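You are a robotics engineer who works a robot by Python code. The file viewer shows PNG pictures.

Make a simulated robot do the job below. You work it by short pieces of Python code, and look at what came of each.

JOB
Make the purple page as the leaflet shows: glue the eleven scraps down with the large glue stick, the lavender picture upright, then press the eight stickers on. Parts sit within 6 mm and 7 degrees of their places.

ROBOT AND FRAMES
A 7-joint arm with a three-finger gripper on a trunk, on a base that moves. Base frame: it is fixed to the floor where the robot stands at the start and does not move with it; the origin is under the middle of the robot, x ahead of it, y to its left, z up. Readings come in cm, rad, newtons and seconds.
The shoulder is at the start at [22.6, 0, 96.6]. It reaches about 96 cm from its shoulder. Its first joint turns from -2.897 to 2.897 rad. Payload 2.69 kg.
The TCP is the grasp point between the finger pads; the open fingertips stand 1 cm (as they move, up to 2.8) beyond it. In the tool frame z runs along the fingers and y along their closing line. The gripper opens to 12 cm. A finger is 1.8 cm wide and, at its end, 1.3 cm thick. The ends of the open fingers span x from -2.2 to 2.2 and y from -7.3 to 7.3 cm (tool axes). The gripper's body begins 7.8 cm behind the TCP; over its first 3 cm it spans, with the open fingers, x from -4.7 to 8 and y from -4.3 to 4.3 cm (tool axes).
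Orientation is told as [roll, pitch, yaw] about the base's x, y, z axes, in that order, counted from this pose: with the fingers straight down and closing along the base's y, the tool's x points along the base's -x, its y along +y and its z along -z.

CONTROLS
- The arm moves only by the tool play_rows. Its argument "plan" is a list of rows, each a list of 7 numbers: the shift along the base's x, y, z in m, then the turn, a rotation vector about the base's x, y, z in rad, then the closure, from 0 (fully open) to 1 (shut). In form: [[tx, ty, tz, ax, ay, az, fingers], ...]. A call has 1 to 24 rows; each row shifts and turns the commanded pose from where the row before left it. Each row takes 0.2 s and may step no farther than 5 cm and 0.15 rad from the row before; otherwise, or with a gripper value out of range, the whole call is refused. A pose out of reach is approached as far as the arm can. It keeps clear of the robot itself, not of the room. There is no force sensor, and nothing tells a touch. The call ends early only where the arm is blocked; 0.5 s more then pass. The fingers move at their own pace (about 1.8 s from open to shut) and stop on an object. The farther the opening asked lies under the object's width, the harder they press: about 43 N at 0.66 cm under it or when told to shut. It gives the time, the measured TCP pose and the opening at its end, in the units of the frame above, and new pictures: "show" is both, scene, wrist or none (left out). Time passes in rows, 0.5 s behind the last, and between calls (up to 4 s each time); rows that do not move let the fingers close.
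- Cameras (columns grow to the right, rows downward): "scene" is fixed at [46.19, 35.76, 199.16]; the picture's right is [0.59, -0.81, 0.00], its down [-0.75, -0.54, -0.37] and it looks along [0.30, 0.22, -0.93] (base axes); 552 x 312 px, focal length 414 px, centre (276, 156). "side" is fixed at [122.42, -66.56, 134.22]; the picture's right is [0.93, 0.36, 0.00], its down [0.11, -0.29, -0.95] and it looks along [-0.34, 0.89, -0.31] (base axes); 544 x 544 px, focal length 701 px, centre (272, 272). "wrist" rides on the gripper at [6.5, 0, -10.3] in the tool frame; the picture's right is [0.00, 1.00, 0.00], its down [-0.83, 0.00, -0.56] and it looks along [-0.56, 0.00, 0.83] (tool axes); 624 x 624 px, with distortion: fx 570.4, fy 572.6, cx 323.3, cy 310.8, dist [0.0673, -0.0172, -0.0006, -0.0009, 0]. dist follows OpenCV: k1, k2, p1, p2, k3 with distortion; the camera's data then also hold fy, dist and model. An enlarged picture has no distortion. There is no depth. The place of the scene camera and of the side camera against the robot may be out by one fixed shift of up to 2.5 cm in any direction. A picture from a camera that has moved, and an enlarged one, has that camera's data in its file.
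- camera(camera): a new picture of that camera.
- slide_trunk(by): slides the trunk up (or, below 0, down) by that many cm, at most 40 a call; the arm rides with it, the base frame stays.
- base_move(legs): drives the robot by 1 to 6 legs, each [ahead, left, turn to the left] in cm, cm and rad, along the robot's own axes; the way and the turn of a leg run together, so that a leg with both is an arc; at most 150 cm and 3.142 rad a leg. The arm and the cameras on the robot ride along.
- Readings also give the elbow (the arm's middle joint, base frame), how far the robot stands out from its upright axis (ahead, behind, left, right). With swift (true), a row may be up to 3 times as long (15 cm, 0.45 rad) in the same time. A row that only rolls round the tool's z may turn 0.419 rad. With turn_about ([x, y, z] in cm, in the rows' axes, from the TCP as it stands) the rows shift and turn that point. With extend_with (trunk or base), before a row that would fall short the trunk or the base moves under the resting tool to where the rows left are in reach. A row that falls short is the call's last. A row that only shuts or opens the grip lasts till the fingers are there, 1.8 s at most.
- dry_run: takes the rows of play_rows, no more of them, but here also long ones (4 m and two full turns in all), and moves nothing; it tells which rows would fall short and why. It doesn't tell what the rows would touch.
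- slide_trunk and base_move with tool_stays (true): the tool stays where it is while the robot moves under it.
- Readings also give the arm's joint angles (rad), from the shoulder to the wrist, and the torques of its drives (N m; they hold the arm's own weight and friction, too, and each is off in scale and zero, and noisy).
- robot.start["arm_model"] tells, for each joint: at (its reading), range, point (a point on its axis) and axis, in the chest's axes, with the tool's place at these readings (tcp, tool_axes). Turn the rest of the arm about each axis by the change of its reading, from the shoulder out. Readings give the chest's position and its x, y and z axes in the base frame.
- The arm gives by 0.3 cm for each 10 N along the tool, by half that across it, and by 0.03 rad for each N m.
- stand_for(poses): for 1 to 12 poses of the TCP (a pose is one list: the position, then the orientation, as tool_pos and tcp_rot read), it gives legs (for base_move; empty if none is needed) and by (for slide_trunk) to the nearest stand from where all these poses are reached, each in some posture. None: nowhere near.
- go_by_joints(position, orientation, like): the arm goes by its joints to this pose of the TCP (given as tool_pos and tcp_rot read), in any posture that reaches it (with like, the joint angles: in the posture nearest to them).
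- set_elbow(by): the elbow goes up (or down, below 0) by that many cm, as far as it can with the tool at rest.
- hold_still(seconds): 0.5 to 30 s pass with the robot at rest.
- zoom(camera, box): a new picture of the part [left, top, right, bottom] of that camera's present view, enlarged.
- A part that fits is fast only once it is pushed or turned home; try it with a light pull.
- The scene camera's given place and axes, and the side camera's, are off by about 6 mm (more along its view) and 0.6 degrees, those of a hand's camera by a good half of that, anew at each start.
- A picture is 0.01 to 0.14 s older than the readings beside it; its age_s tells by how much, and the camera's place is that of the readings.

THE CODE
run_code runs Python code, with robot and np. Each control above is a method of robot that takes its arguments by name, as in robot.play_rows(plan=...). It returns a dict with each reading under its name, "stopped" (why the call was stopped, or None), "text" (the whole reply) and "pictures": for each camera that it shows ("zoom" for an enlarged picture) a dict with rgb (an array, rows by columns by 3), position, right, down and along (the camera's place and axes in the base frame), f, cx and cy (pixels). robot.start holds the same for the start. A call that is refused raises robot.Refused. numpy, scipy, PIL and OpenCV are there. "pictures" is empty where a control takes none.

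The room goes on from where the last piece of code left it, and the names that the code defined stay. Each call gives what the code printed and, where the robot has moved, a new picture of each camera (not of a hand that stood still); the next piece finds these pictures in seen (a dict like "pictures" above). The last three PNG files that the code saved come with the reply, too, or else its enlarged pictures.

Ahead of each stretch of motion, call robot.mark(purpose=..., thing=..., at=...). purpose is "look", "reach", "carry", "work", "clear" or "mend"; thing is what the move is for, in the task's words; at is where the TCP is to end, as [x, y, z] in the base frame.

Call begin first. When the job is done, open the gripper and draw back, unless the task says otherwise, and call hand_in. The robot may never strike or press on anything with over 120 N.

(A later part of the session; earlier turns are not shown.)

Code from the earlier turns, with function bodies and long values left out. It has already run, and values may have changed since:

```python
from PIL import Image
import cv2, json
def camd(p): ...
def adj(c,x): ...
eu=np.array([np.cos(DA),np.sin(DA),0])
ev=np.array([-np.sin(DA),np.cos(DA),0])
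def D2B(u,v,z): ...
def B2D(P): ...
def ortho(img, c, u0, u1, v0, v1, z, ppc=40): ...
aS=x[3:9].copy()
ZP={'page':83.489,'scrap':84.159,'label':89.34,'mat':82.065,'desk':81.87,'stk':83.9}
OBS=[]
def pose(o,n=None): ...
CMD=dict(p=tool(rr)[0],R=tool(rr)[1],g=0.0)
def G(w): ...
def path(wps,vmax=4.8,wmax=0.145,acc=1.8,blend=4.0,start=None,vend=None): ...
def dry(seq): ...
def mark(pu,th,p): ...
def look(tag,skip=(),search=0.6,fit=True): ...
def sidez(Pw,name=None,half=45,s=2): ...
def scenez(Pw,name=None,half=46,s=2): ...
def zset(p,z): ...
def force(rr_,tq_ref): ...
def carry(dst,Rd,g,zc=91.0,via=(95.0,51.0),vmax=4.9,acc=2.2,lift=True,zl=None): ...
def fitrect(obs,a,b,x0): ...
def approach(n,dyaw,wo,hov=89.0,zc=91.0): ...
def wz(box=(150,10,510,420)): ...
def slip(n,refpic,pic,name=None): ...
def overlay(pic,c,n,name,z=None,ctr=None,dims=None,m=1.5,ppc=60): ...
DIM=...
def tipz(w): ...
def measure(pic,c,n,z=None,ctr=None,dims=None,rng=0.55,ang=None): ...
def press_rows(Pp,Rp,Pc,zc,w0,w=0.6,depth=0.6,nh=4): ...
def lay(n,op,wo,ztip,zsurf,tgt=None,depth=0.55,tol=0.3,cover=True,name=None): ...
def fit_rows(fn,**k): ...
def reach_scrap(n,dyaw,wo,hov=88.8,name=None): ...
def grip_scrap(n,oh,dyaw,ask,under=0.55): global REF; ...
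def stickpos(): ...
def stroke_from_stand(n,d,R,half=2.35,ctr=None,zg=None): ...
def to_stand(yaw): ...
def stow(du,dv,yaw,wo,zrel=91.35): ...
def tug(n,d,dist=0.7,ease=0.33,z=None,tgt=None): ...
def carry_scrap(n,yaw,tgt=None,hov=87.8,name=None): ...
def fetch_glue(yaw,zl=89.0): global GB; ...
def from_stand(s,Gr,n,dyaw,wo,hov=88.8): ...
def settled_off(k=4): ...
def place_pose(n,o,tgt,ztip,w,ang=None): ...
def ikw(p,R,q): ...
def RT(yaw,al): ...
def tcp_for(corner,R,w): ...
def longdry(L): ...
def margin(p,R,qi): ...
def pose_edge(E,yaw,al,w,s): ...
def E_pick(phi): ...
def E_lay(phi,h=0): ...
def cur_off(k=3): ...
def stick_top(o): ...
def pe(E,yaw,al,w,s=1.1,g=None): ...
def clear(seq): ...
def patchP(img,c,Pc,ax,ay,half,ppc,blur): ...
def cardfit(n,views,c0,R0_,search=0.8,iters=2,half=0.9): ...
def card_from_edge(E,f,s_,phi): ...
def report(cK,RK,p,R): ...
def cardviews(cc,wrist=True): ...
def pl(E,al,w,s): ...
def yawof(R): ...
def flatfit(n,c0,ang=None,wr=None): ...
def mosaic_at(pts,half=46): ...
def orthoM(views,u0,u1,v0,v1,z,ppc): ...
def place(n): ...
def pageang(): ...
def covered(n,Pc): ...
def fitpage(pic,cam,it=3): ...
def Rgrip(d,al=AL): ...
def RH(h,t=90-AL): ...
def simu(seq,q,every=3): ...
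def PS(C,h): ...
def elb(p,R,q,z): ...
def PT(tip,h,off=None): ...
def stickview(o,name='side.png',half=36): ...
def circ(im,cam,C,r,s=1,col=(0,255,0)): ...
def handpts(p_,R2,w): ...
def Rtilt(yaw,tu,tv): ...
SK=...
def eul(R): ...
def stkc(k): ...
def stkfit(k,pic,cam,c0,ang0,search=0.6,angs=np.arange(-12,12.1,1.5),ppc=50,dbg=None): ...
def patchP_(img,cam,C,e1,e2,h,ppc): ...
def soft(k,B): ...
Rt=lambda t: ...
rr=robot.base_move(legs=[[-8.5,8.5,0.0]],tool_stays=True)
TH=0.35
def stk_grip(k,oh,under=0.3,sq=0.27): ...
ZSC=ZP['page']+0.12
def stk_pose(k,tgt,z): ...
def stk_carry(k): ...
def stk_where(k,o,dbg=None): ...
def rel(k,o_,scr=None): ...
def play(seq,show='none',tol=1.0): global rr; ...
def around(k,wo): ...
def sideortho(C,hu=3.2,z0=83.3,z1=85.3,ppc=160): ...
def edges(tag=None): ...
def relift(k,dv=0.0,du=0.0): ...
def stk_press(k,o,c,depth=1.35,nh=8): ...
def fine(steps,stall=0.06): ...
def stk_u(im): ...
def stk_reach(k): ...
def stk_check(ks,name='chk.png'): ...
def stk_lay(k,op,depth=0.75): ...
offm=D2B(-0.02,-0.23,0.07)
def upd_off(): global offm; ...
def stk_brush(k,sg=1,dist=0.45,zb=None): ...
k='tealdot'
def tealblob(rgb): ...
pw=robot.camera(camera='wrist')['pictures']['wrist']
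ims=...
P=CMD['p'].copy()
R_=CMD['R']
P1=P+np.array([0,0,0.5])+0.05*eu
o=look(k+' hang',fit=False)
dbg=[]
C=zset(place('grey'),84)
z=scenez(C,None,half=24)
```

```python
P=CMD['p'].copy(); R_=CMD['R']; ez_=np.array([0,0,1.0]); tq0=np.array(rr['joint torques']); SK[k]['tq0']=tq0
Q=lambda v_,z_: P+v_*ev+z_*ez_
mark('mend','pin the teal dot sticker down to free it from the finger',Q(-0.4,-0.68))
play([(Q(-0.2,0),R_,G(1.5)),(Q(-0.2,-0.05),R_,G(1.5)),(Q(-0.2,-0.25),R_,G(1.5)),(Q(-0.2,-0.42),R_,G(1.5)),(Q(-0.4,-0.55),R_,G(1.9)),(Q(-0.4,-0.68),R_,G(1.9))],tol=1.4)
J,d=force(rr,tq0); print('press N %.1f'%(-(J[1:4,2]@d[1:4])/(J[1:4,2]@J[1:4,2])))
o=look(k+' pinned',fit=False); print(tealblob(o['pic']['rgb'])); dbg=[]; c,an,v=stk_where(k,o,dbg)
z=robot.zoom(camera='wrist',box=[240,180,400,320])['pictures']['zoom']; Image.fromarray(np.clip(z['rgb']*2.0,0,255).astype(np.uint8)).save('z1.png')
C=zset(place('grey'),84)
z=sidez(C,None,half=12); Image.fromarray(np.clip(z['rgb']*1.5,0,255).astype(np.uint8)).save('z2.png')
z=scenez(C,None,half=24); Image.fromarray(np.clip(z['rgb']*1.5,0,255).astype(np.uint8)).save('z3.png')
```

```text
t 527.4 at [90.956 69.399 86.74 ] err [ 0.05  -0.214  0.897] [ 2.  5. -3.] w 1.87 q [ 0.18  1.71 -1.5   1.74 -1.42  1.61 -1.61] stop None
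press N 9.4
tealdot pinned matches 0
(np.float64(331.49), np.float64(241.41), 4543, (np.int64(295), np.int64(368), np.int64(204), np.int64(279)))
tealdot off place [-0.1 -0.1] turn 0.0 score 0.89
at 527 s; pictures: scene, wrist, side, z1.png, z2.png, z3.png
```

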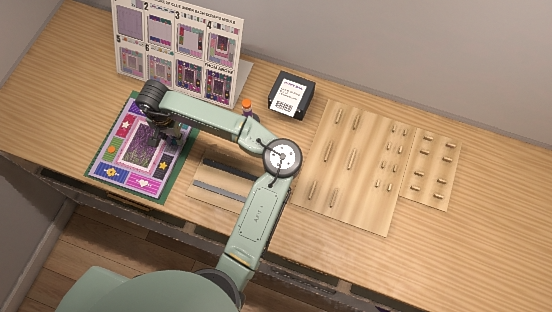

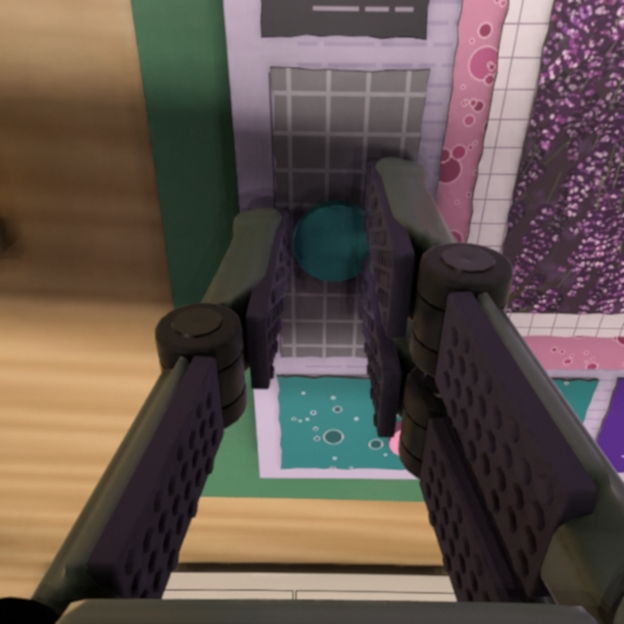

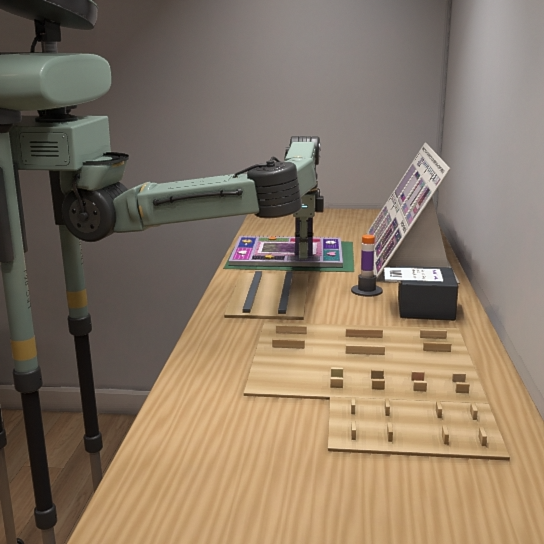

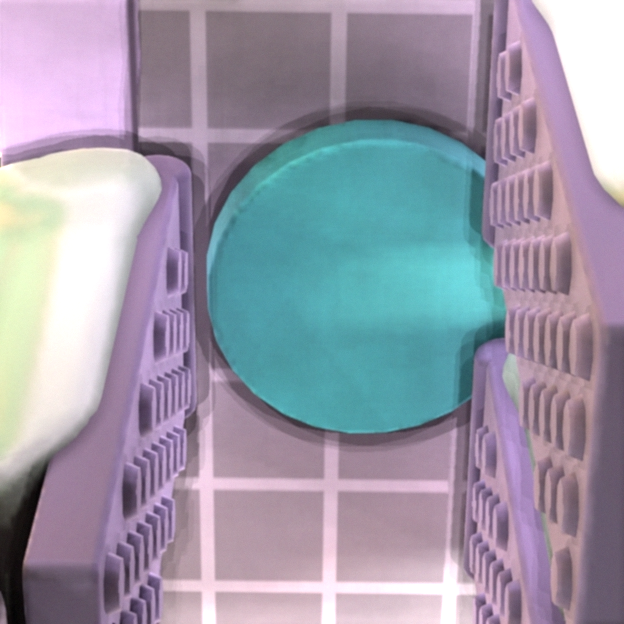

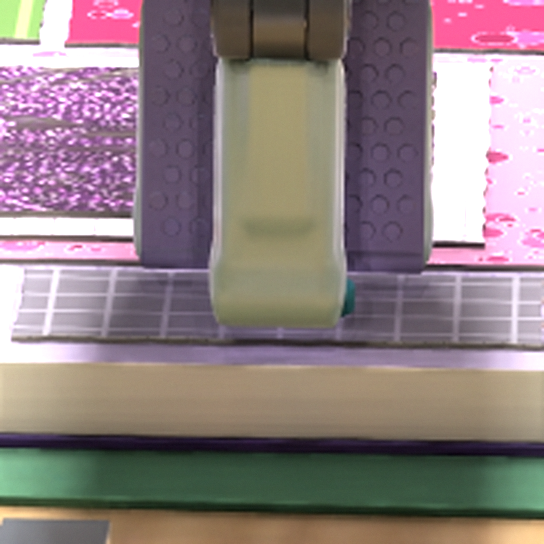

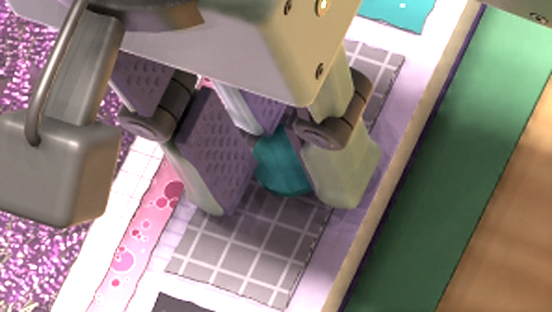

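```python
P=CMD['p'].copy(); R_=CMD['R']; g=CMD['g']
mark('work','press the teal dot sticker on',zset(P+0.25*ev,86.1))
play([(P+0.35*ez_,R_,g),(P+0.75*ez_,R_,g)])
o=look(k+' set',fit=False); dbg=[]; c,an,v=stk_where(k,o,dbg); Image.fromarray(dbg[0]).save('d.png'); SK[k]['tq0']=np.array(rr['joint torques']); print(tealblob(o['pic']['rgb']))
if v<0.7 or np.linalg.norm((c-place('grey'))[:2])>0.25: raise RuntimeError('not true')
o=stk_press(k,o,c,0.75,nh=3); stk_brush(k,sg=1)
```

```text
t 528.2 at [91.048 69.166 87.15 ] err [ 0.141 -0.446  0.557] [-0.  8. -2.] w 1.87 q [ 0.18  1.71 -1.5   1.73 -1.41  1.62 -1.61] stop None
tealdot set matches 0
tealdot off place [-0.06 -0.22] turn 0.0 score 0.89
(np.float64(333.41), np.float64(235.72), 4255, (np.int64(297), np.int64(367), np.int64(198), np.int64(273)))
t 530.2 at [91.106 69.607 86.71 ] err [ 0.221 -0.274  1.422] [ 0.  3. -3.] w 0.0 q [ 0.17  1.71 -1.51  1.73 -1.42  1.61 -1.61] stop None
time_s: 530.2
tool_pos: [69.51, 91.18, 86.71]
tcp_rot: [0.001, 0.003, 0.293]
gripper_width: 0.0
joint angles: [0.168, 1.707, -1.506, 1.73, -1.422, 1.611, -1.606]
joint torques: [-0.27, 11.04, 3.51, -0.3, 0.07, -0.26, 0.03]
elbow: [75.26, 55.55, 107.96]
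joints allow a turn about the tool's z of: [4.712, -1.396]
trunk travel left (down, up): [-60.8, 0.5]
robot x, y, heading: [18.42, 42.98, 0.26]
stands out: [67.2, 30.6, 37.7, 30.6]
chest position: [30.38, 46.1, 103.14]
chest axes: [[0.9667, 0.256, 0.0011], [-0.256, 0.9667, 0.0007], [-0.0009, -0.001, 1.0]]
Traceback (most recent call last):
  File "code164", line 6, in <module>
    o=stk_press(k,o,c,0.75,nh=3); stk_brush(k,sg=1)
  File "code136", line 15, in stk_press
    tq0=np.array(rr['joint torques']); mark('work','press the %s on'%SK[k]['name'],zset(Pc,zc)); play(seq,tol=depth+0.7)
                                                                                                 ~~~~^^^^^^^^^^^^^^^^^^^
  File "code128", line 10, in play
    print(rr['text']); CMD.update(p=p,R=R); raise RuntimeError('stopped')
                                            ^^^^^^^^^^^^^^^^^^^^^^^^^^^^^
RuntimeError: stopped
at 530 s; pictures: scene, wrist, side, d.png
```

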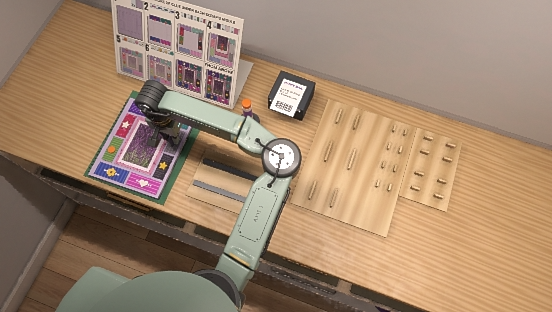

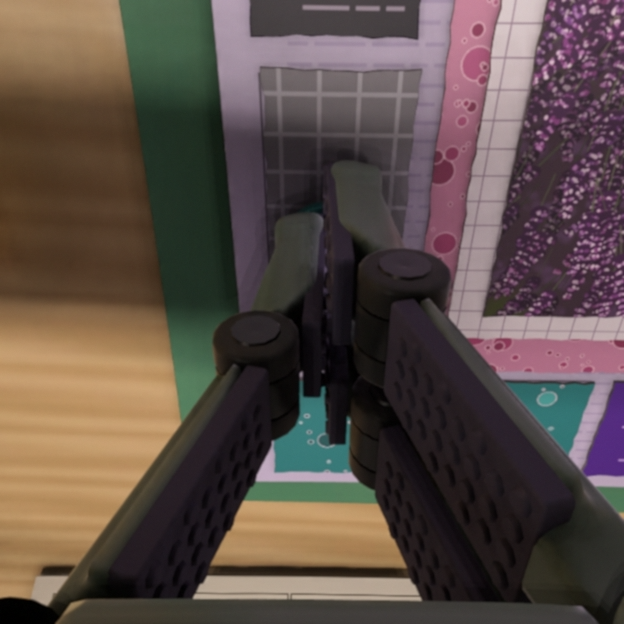

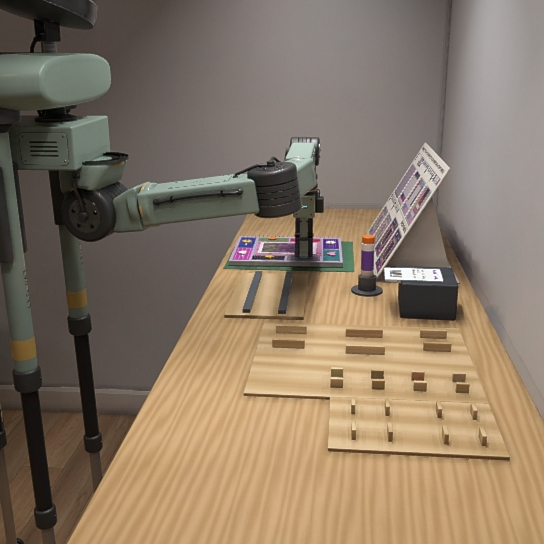

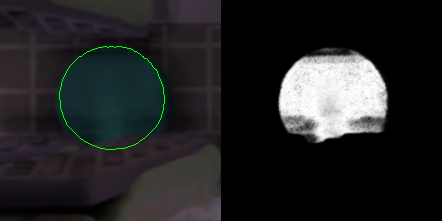

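```python
off=pose(o)[0]-o['cmd'][0]; off[2]=0.5*off[2]+0.5*offm[2]
Pc=c-off; zc=ZSC+TH+2.58-off[2]
print(B2D(CMD['p']-zset(Pc,zc-0.75)).round(3), CMD['g'], rr['stopped'])
CMD.update(p=zset(Pc,zc-0.75),R=o['cmd'][1].copy(),g=1.0)
J,d=force(rr,SK[k]['tq0']); print('press N %.1f'%(-(J[1:4,2]@d[1:4])/(J[1:4,2]@J[1:4,2])))
```

```text
[ 0.221 -0.274  1.422] 1.0 None
press N 15.2
at 530 s; pictures: none, as the robot has not moved
```

```python
stk_brush(k,sg=1)
```

```text
t 531.2 at [91.345 69.645 86.71 ] err [ 0.009 -0.235  0.724] [-4.  7. -3.] w 0.0 q [ 0.17  1.71 -1.51  1.72 -1.42  1.62 -1.62] stop None
brush F [-1.1  0.4  2.4] fingers moved 0.26 sticker moved -0.01
at 531 s; pictures: scene, wrist, side, b2.png
```

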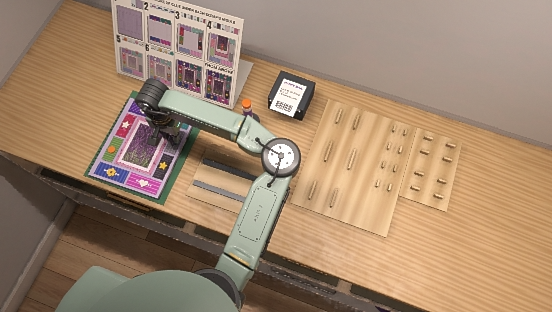

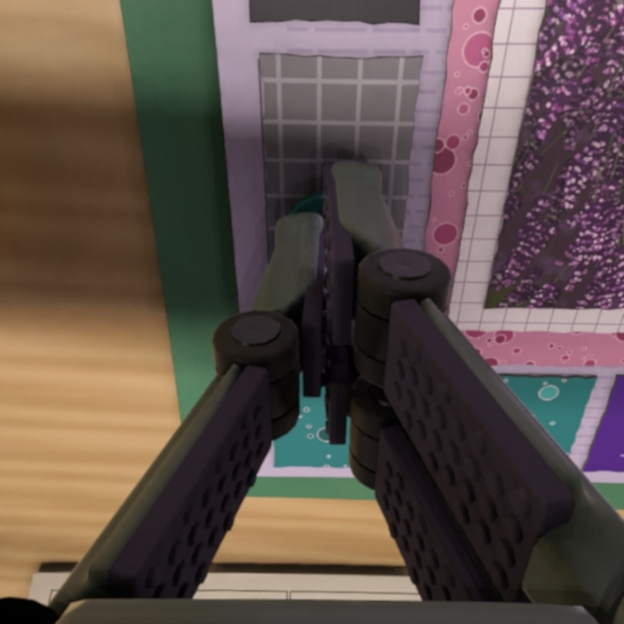

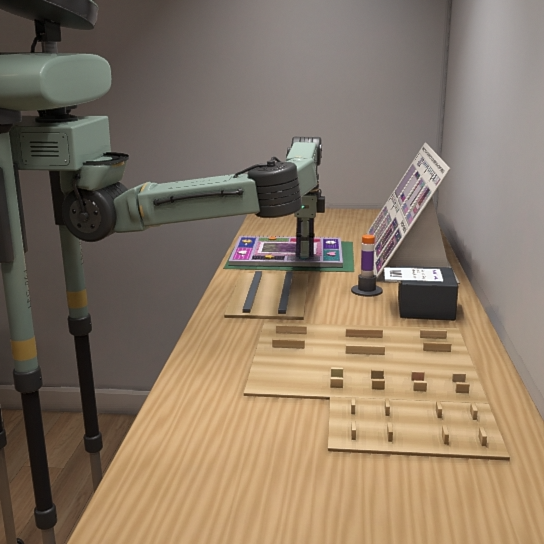

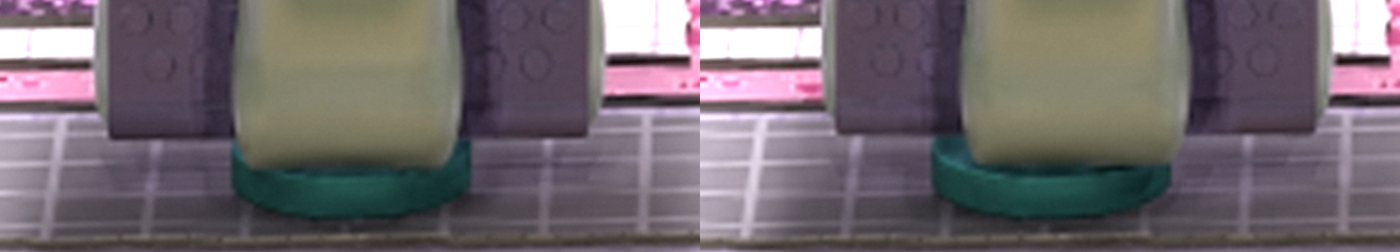

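```python
P=CMD['p'].copy(); R_=CMD['R']; E=D2B(84,46,99)
seq=path([(zset(P,89.5),R_,1.0),(zset(P+0.15*(E-P),93.5),R_,0.6),(E,R_,0.0)],blend=2.5,vmax=4.4,acc=1.2)
print([ (B2D(s_[0]).round(1).tolist(),round(float(s_[2]),2)) for s_ in seq])
if 'every row' not in dry(seq): raise RuntimeError('reach')
mark('clear','the finished purple page',E); play(seq,tol=1.5)
zz=scenez(place('pink'),None,half=62); Image.fromarray(zz['rgb']).resize((zz['rgb'].shape[1]*2,zz['rgb'].shape[0]*2),Image.LANCZOS).save('page.png')
stk_check(list(SK))
```

```text
[([91.3, 69.9, 86.7], 1.0), ([91.3, 69.8, 88.5], 1.0), ([90.9, 68.6, 90.9], 0.6), ([90.0, 65.6, 93.5], 0.0), ([88.9, 61.8, 94.7], 0.0), ([87.7, 57.9, 95.8], 0.0), ([86.5, 54.1, 96.8], 0.0), ([85.4, 50.5, 97.8], 0.0), ([84.6, 47.9, 98.5], 0.0), ([84.1, 46.4, 98.9], 0.0), ([84.0, 46.0, 99.0], 0.0)]
11 rows: every row is in reach
t 533.9 at [84.106 45.686 99.59 ] err [ 0.106 -0.314  0.59 ] [-7.  1. -1.] w 11.94 q [ 0.89  1.86 -1.11  2.19 -1.06  1.76 -1.76] stop None
orange off place [-0.16  0.22] turn 0.0 score 0.99
wstar off place [ 0.08 -0.1 ] turn 0.0 score 0.98
pheart off place [-0.02 -0.06] turn -1.5 score 0.99
wflower off place [ 0.   -0.04] turn 0.0 score 0.99
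wheart off place [-0.2  -0.02] turn 0.0 score 0.97
yflower off place [-0.04 -0.02] turn 0.0 score 0.85
ystar off place [ 0.18 -0.04] turn 0.0 score 0.89
tealdot off place [-0.02 -0.12] turn 0.0 score 0.99
at 534 s; pictures: scene, wrist, side, page.png, chk.png
```

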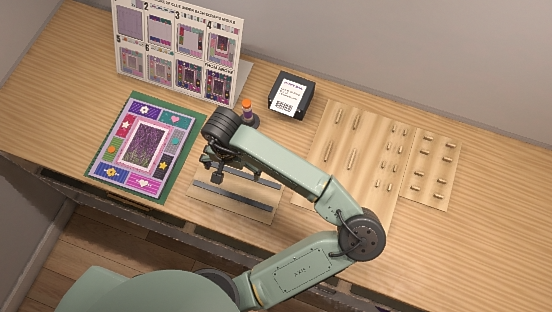

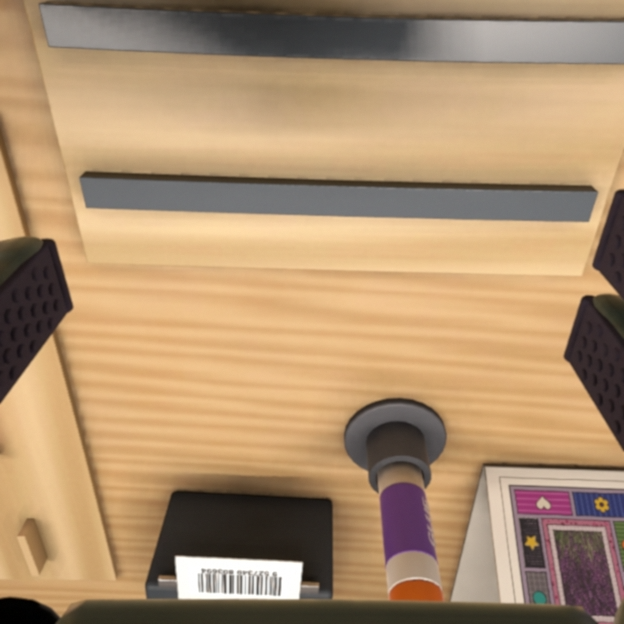

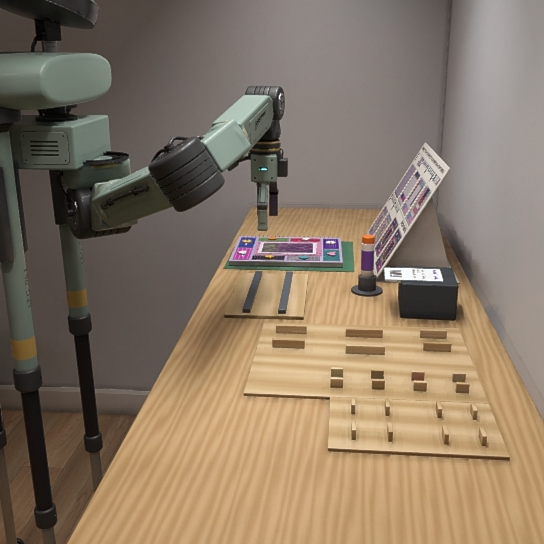

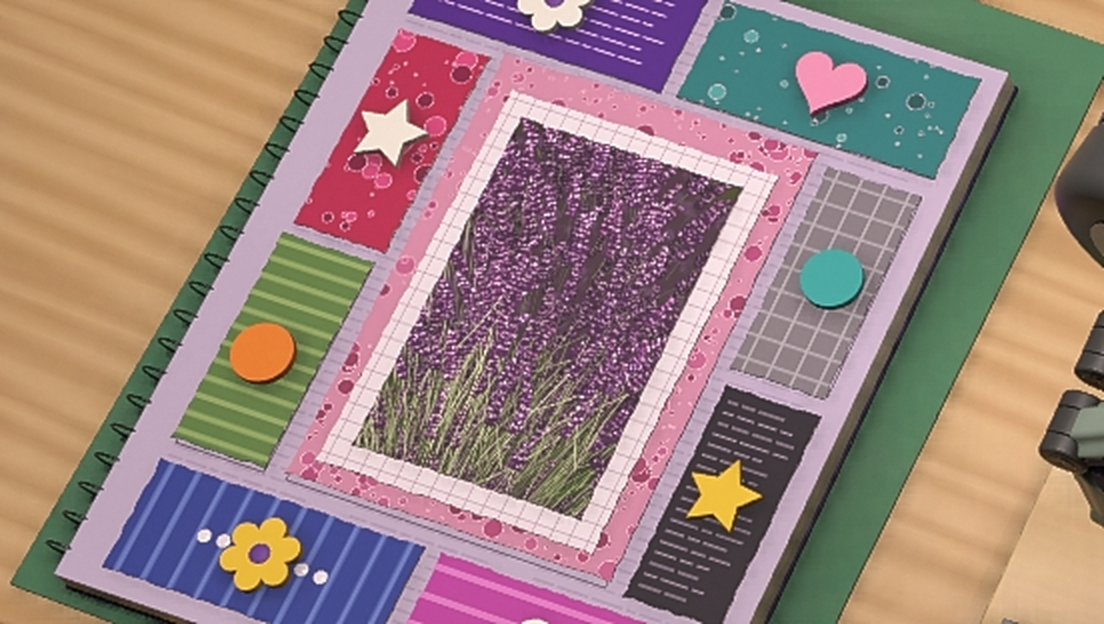

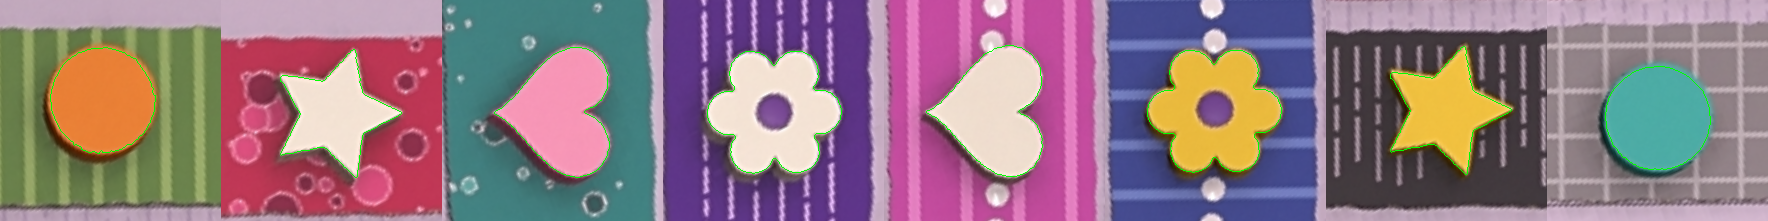

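```python
print(list(DIM), ZP)
for n in DIM:
    try:
        z=scenez(place(n),None,half=62 if n in('pink','white','lav') else 46)
        zt=ZP['page']+{'white':0.24,'lav':0.36}.get(n,0.12)
        measure(z,adj(camd(z),aS),n,z=zt)
    except Exception as e: print(n,'--',repr(e))
z=scenez(place('pink'),None,half=105); pc=B2D(place('pink'))
im=ortho(z['rgb'],adj(camd(z),aS),pc[0]-17,pc[0]+17,pc[1]-13,pc[1]+13,83.7,ppc=24)
zl=robot.zoom(camera='scene',box=[178,58,258,104])['pictures']['zoom']['rgb']
L=np.array(Image.fromarray(zl).resize((int(zl.shape[1]*im.shape[0]/zl.shape[0]),im.shape[0]),Image.LANCZOS))
Image.fromarray(np.hstack([im,L[:,250:1150]])).save('final.png')
Image.fromarray(np.vstack([robot.start['pictures']['scene']['rgb'],robot.camera(camera='scene')['pictures']['scene']['rgb']])).resize((1104,1248),Image.LANCZOS).save('ba.png')
```

```text
['purple', 'teal', 'blue', 'magenta', 'red', 'green', 'grey', 'black', 'pink', 'white', 'lav'] {'page': np.float64(83.55323691754487), 'scrap': np.float64(84.27433397979031), 'label': np.float64(89.52619485112375), 'mat': 82.065, 'desk': 81.87, 'stk': np.float64(84.0373339797903)}
purple off: du -0.01 dv -0.10 cm, 0.1 deg (inliers 53/54)
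teal off: du -0.01 dv -0.08 cm, 0.1 deg (inliers 33/53)
blue off: du -0.01 dv -0.01 cm, 0.1 deg (inliers 54/54)
magenta off: du -0.00 dv -0.03 cm, -0.5 deg (inliers 37/38)
red off: du -0.05 dv -0.13 cm, -0.1 deg (inliers 44/44)
green off: du 0.17 dv -0.01 cm, 0.1 deg (inliers 29/45)
grey off: du -0.11 dv -0.02 cm, -0.1 deg (inliers 21/36)
black off: du -0.05 dv -0.04 cm, -0.3 deg (inliers 46/46)
pink off: du -0.11 dv -0.11 cm, 0.2 deg (inliers 32/67)
white -- KeyError('white')
lav -- KeyError('lav')
at 534 s; pictures: final.png, ba.png
```

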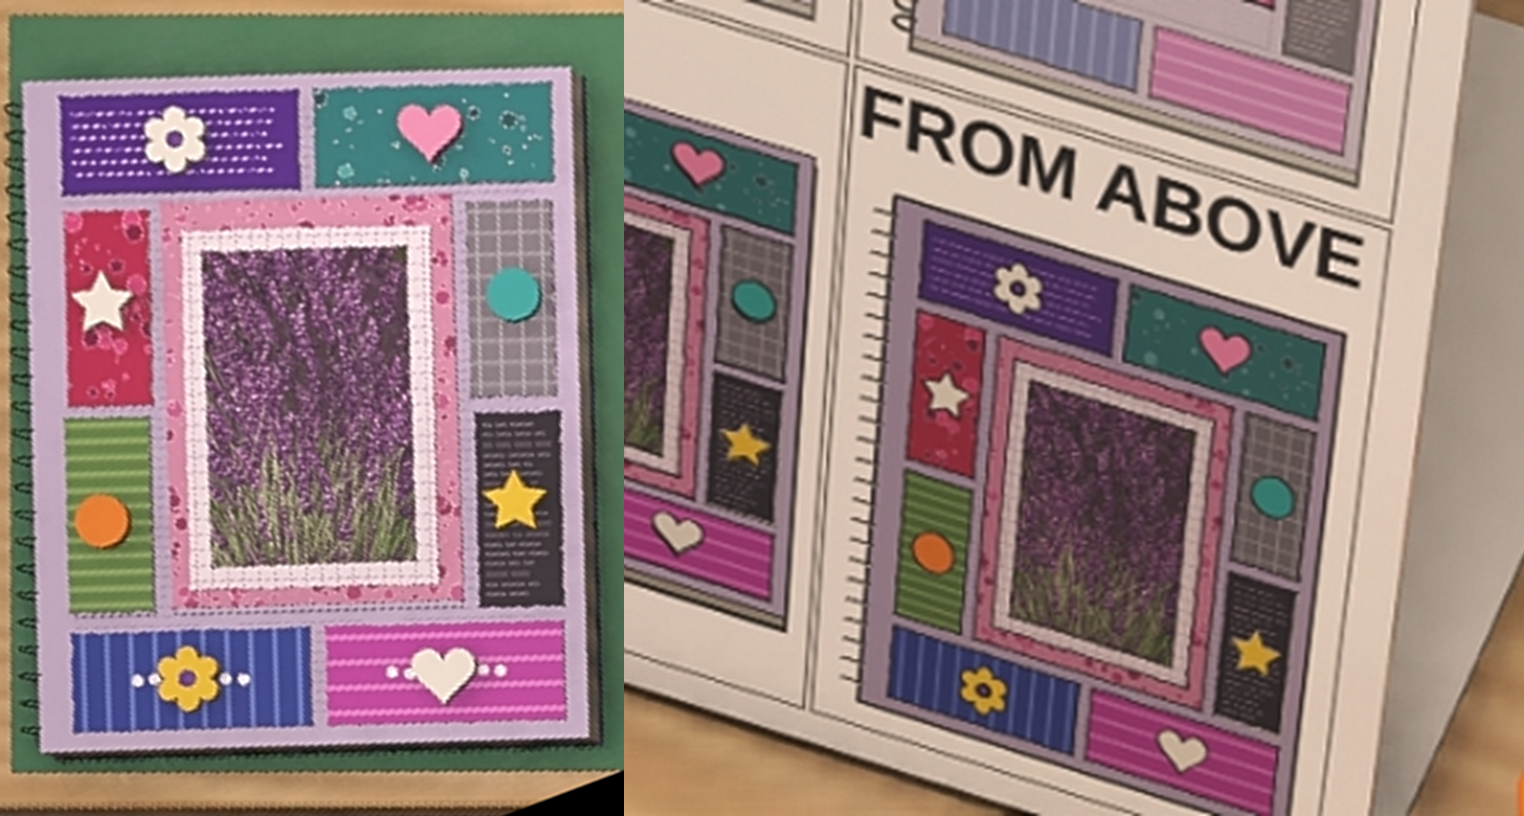

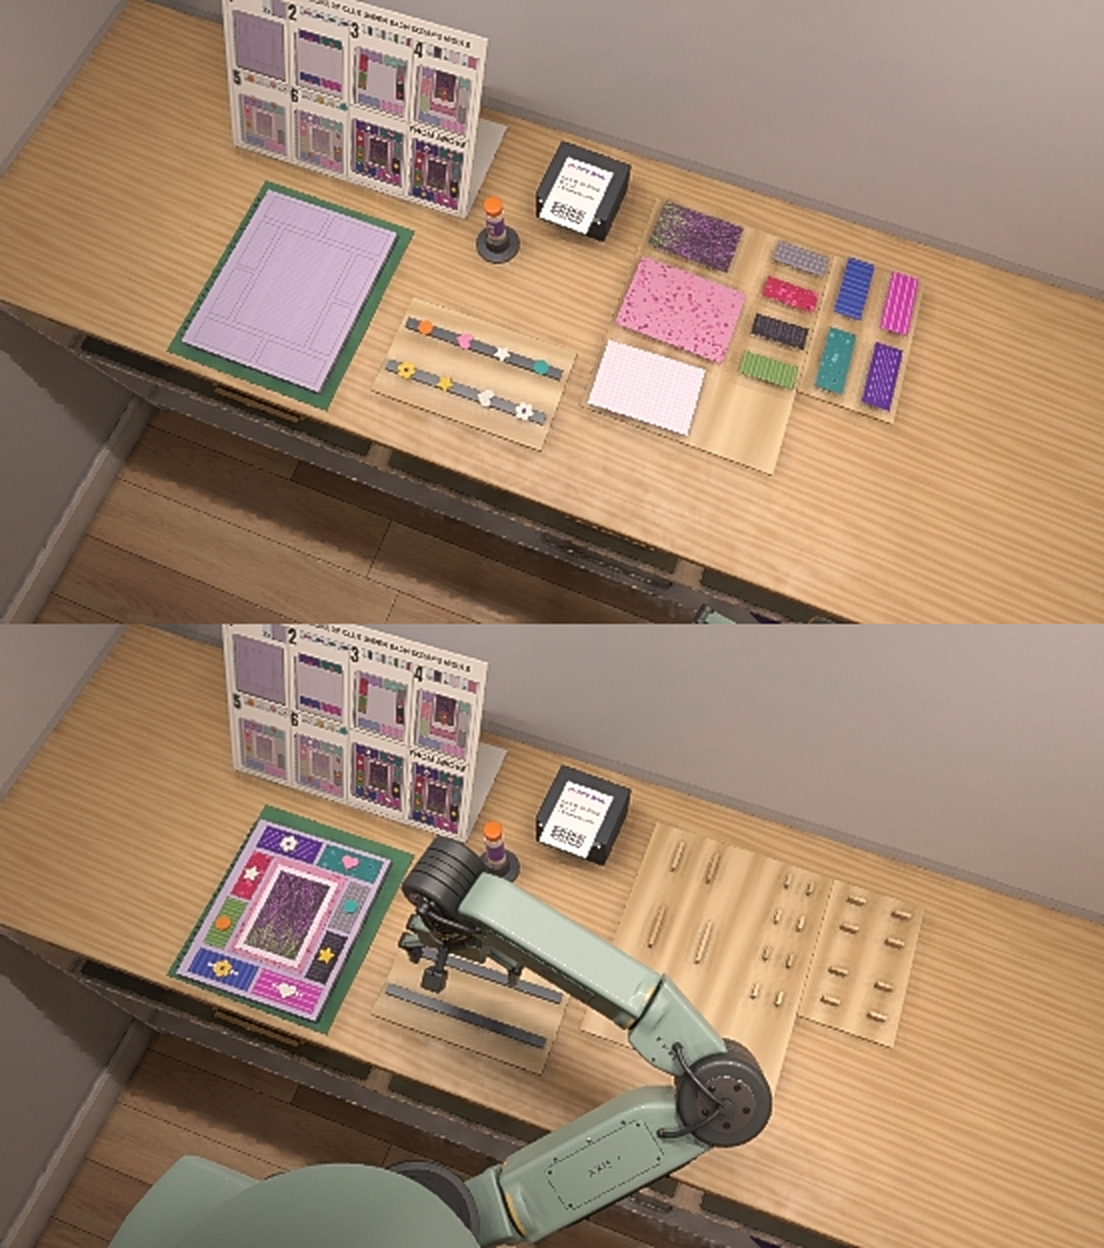

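Request:
hand_in()

```text
Handed in.
```

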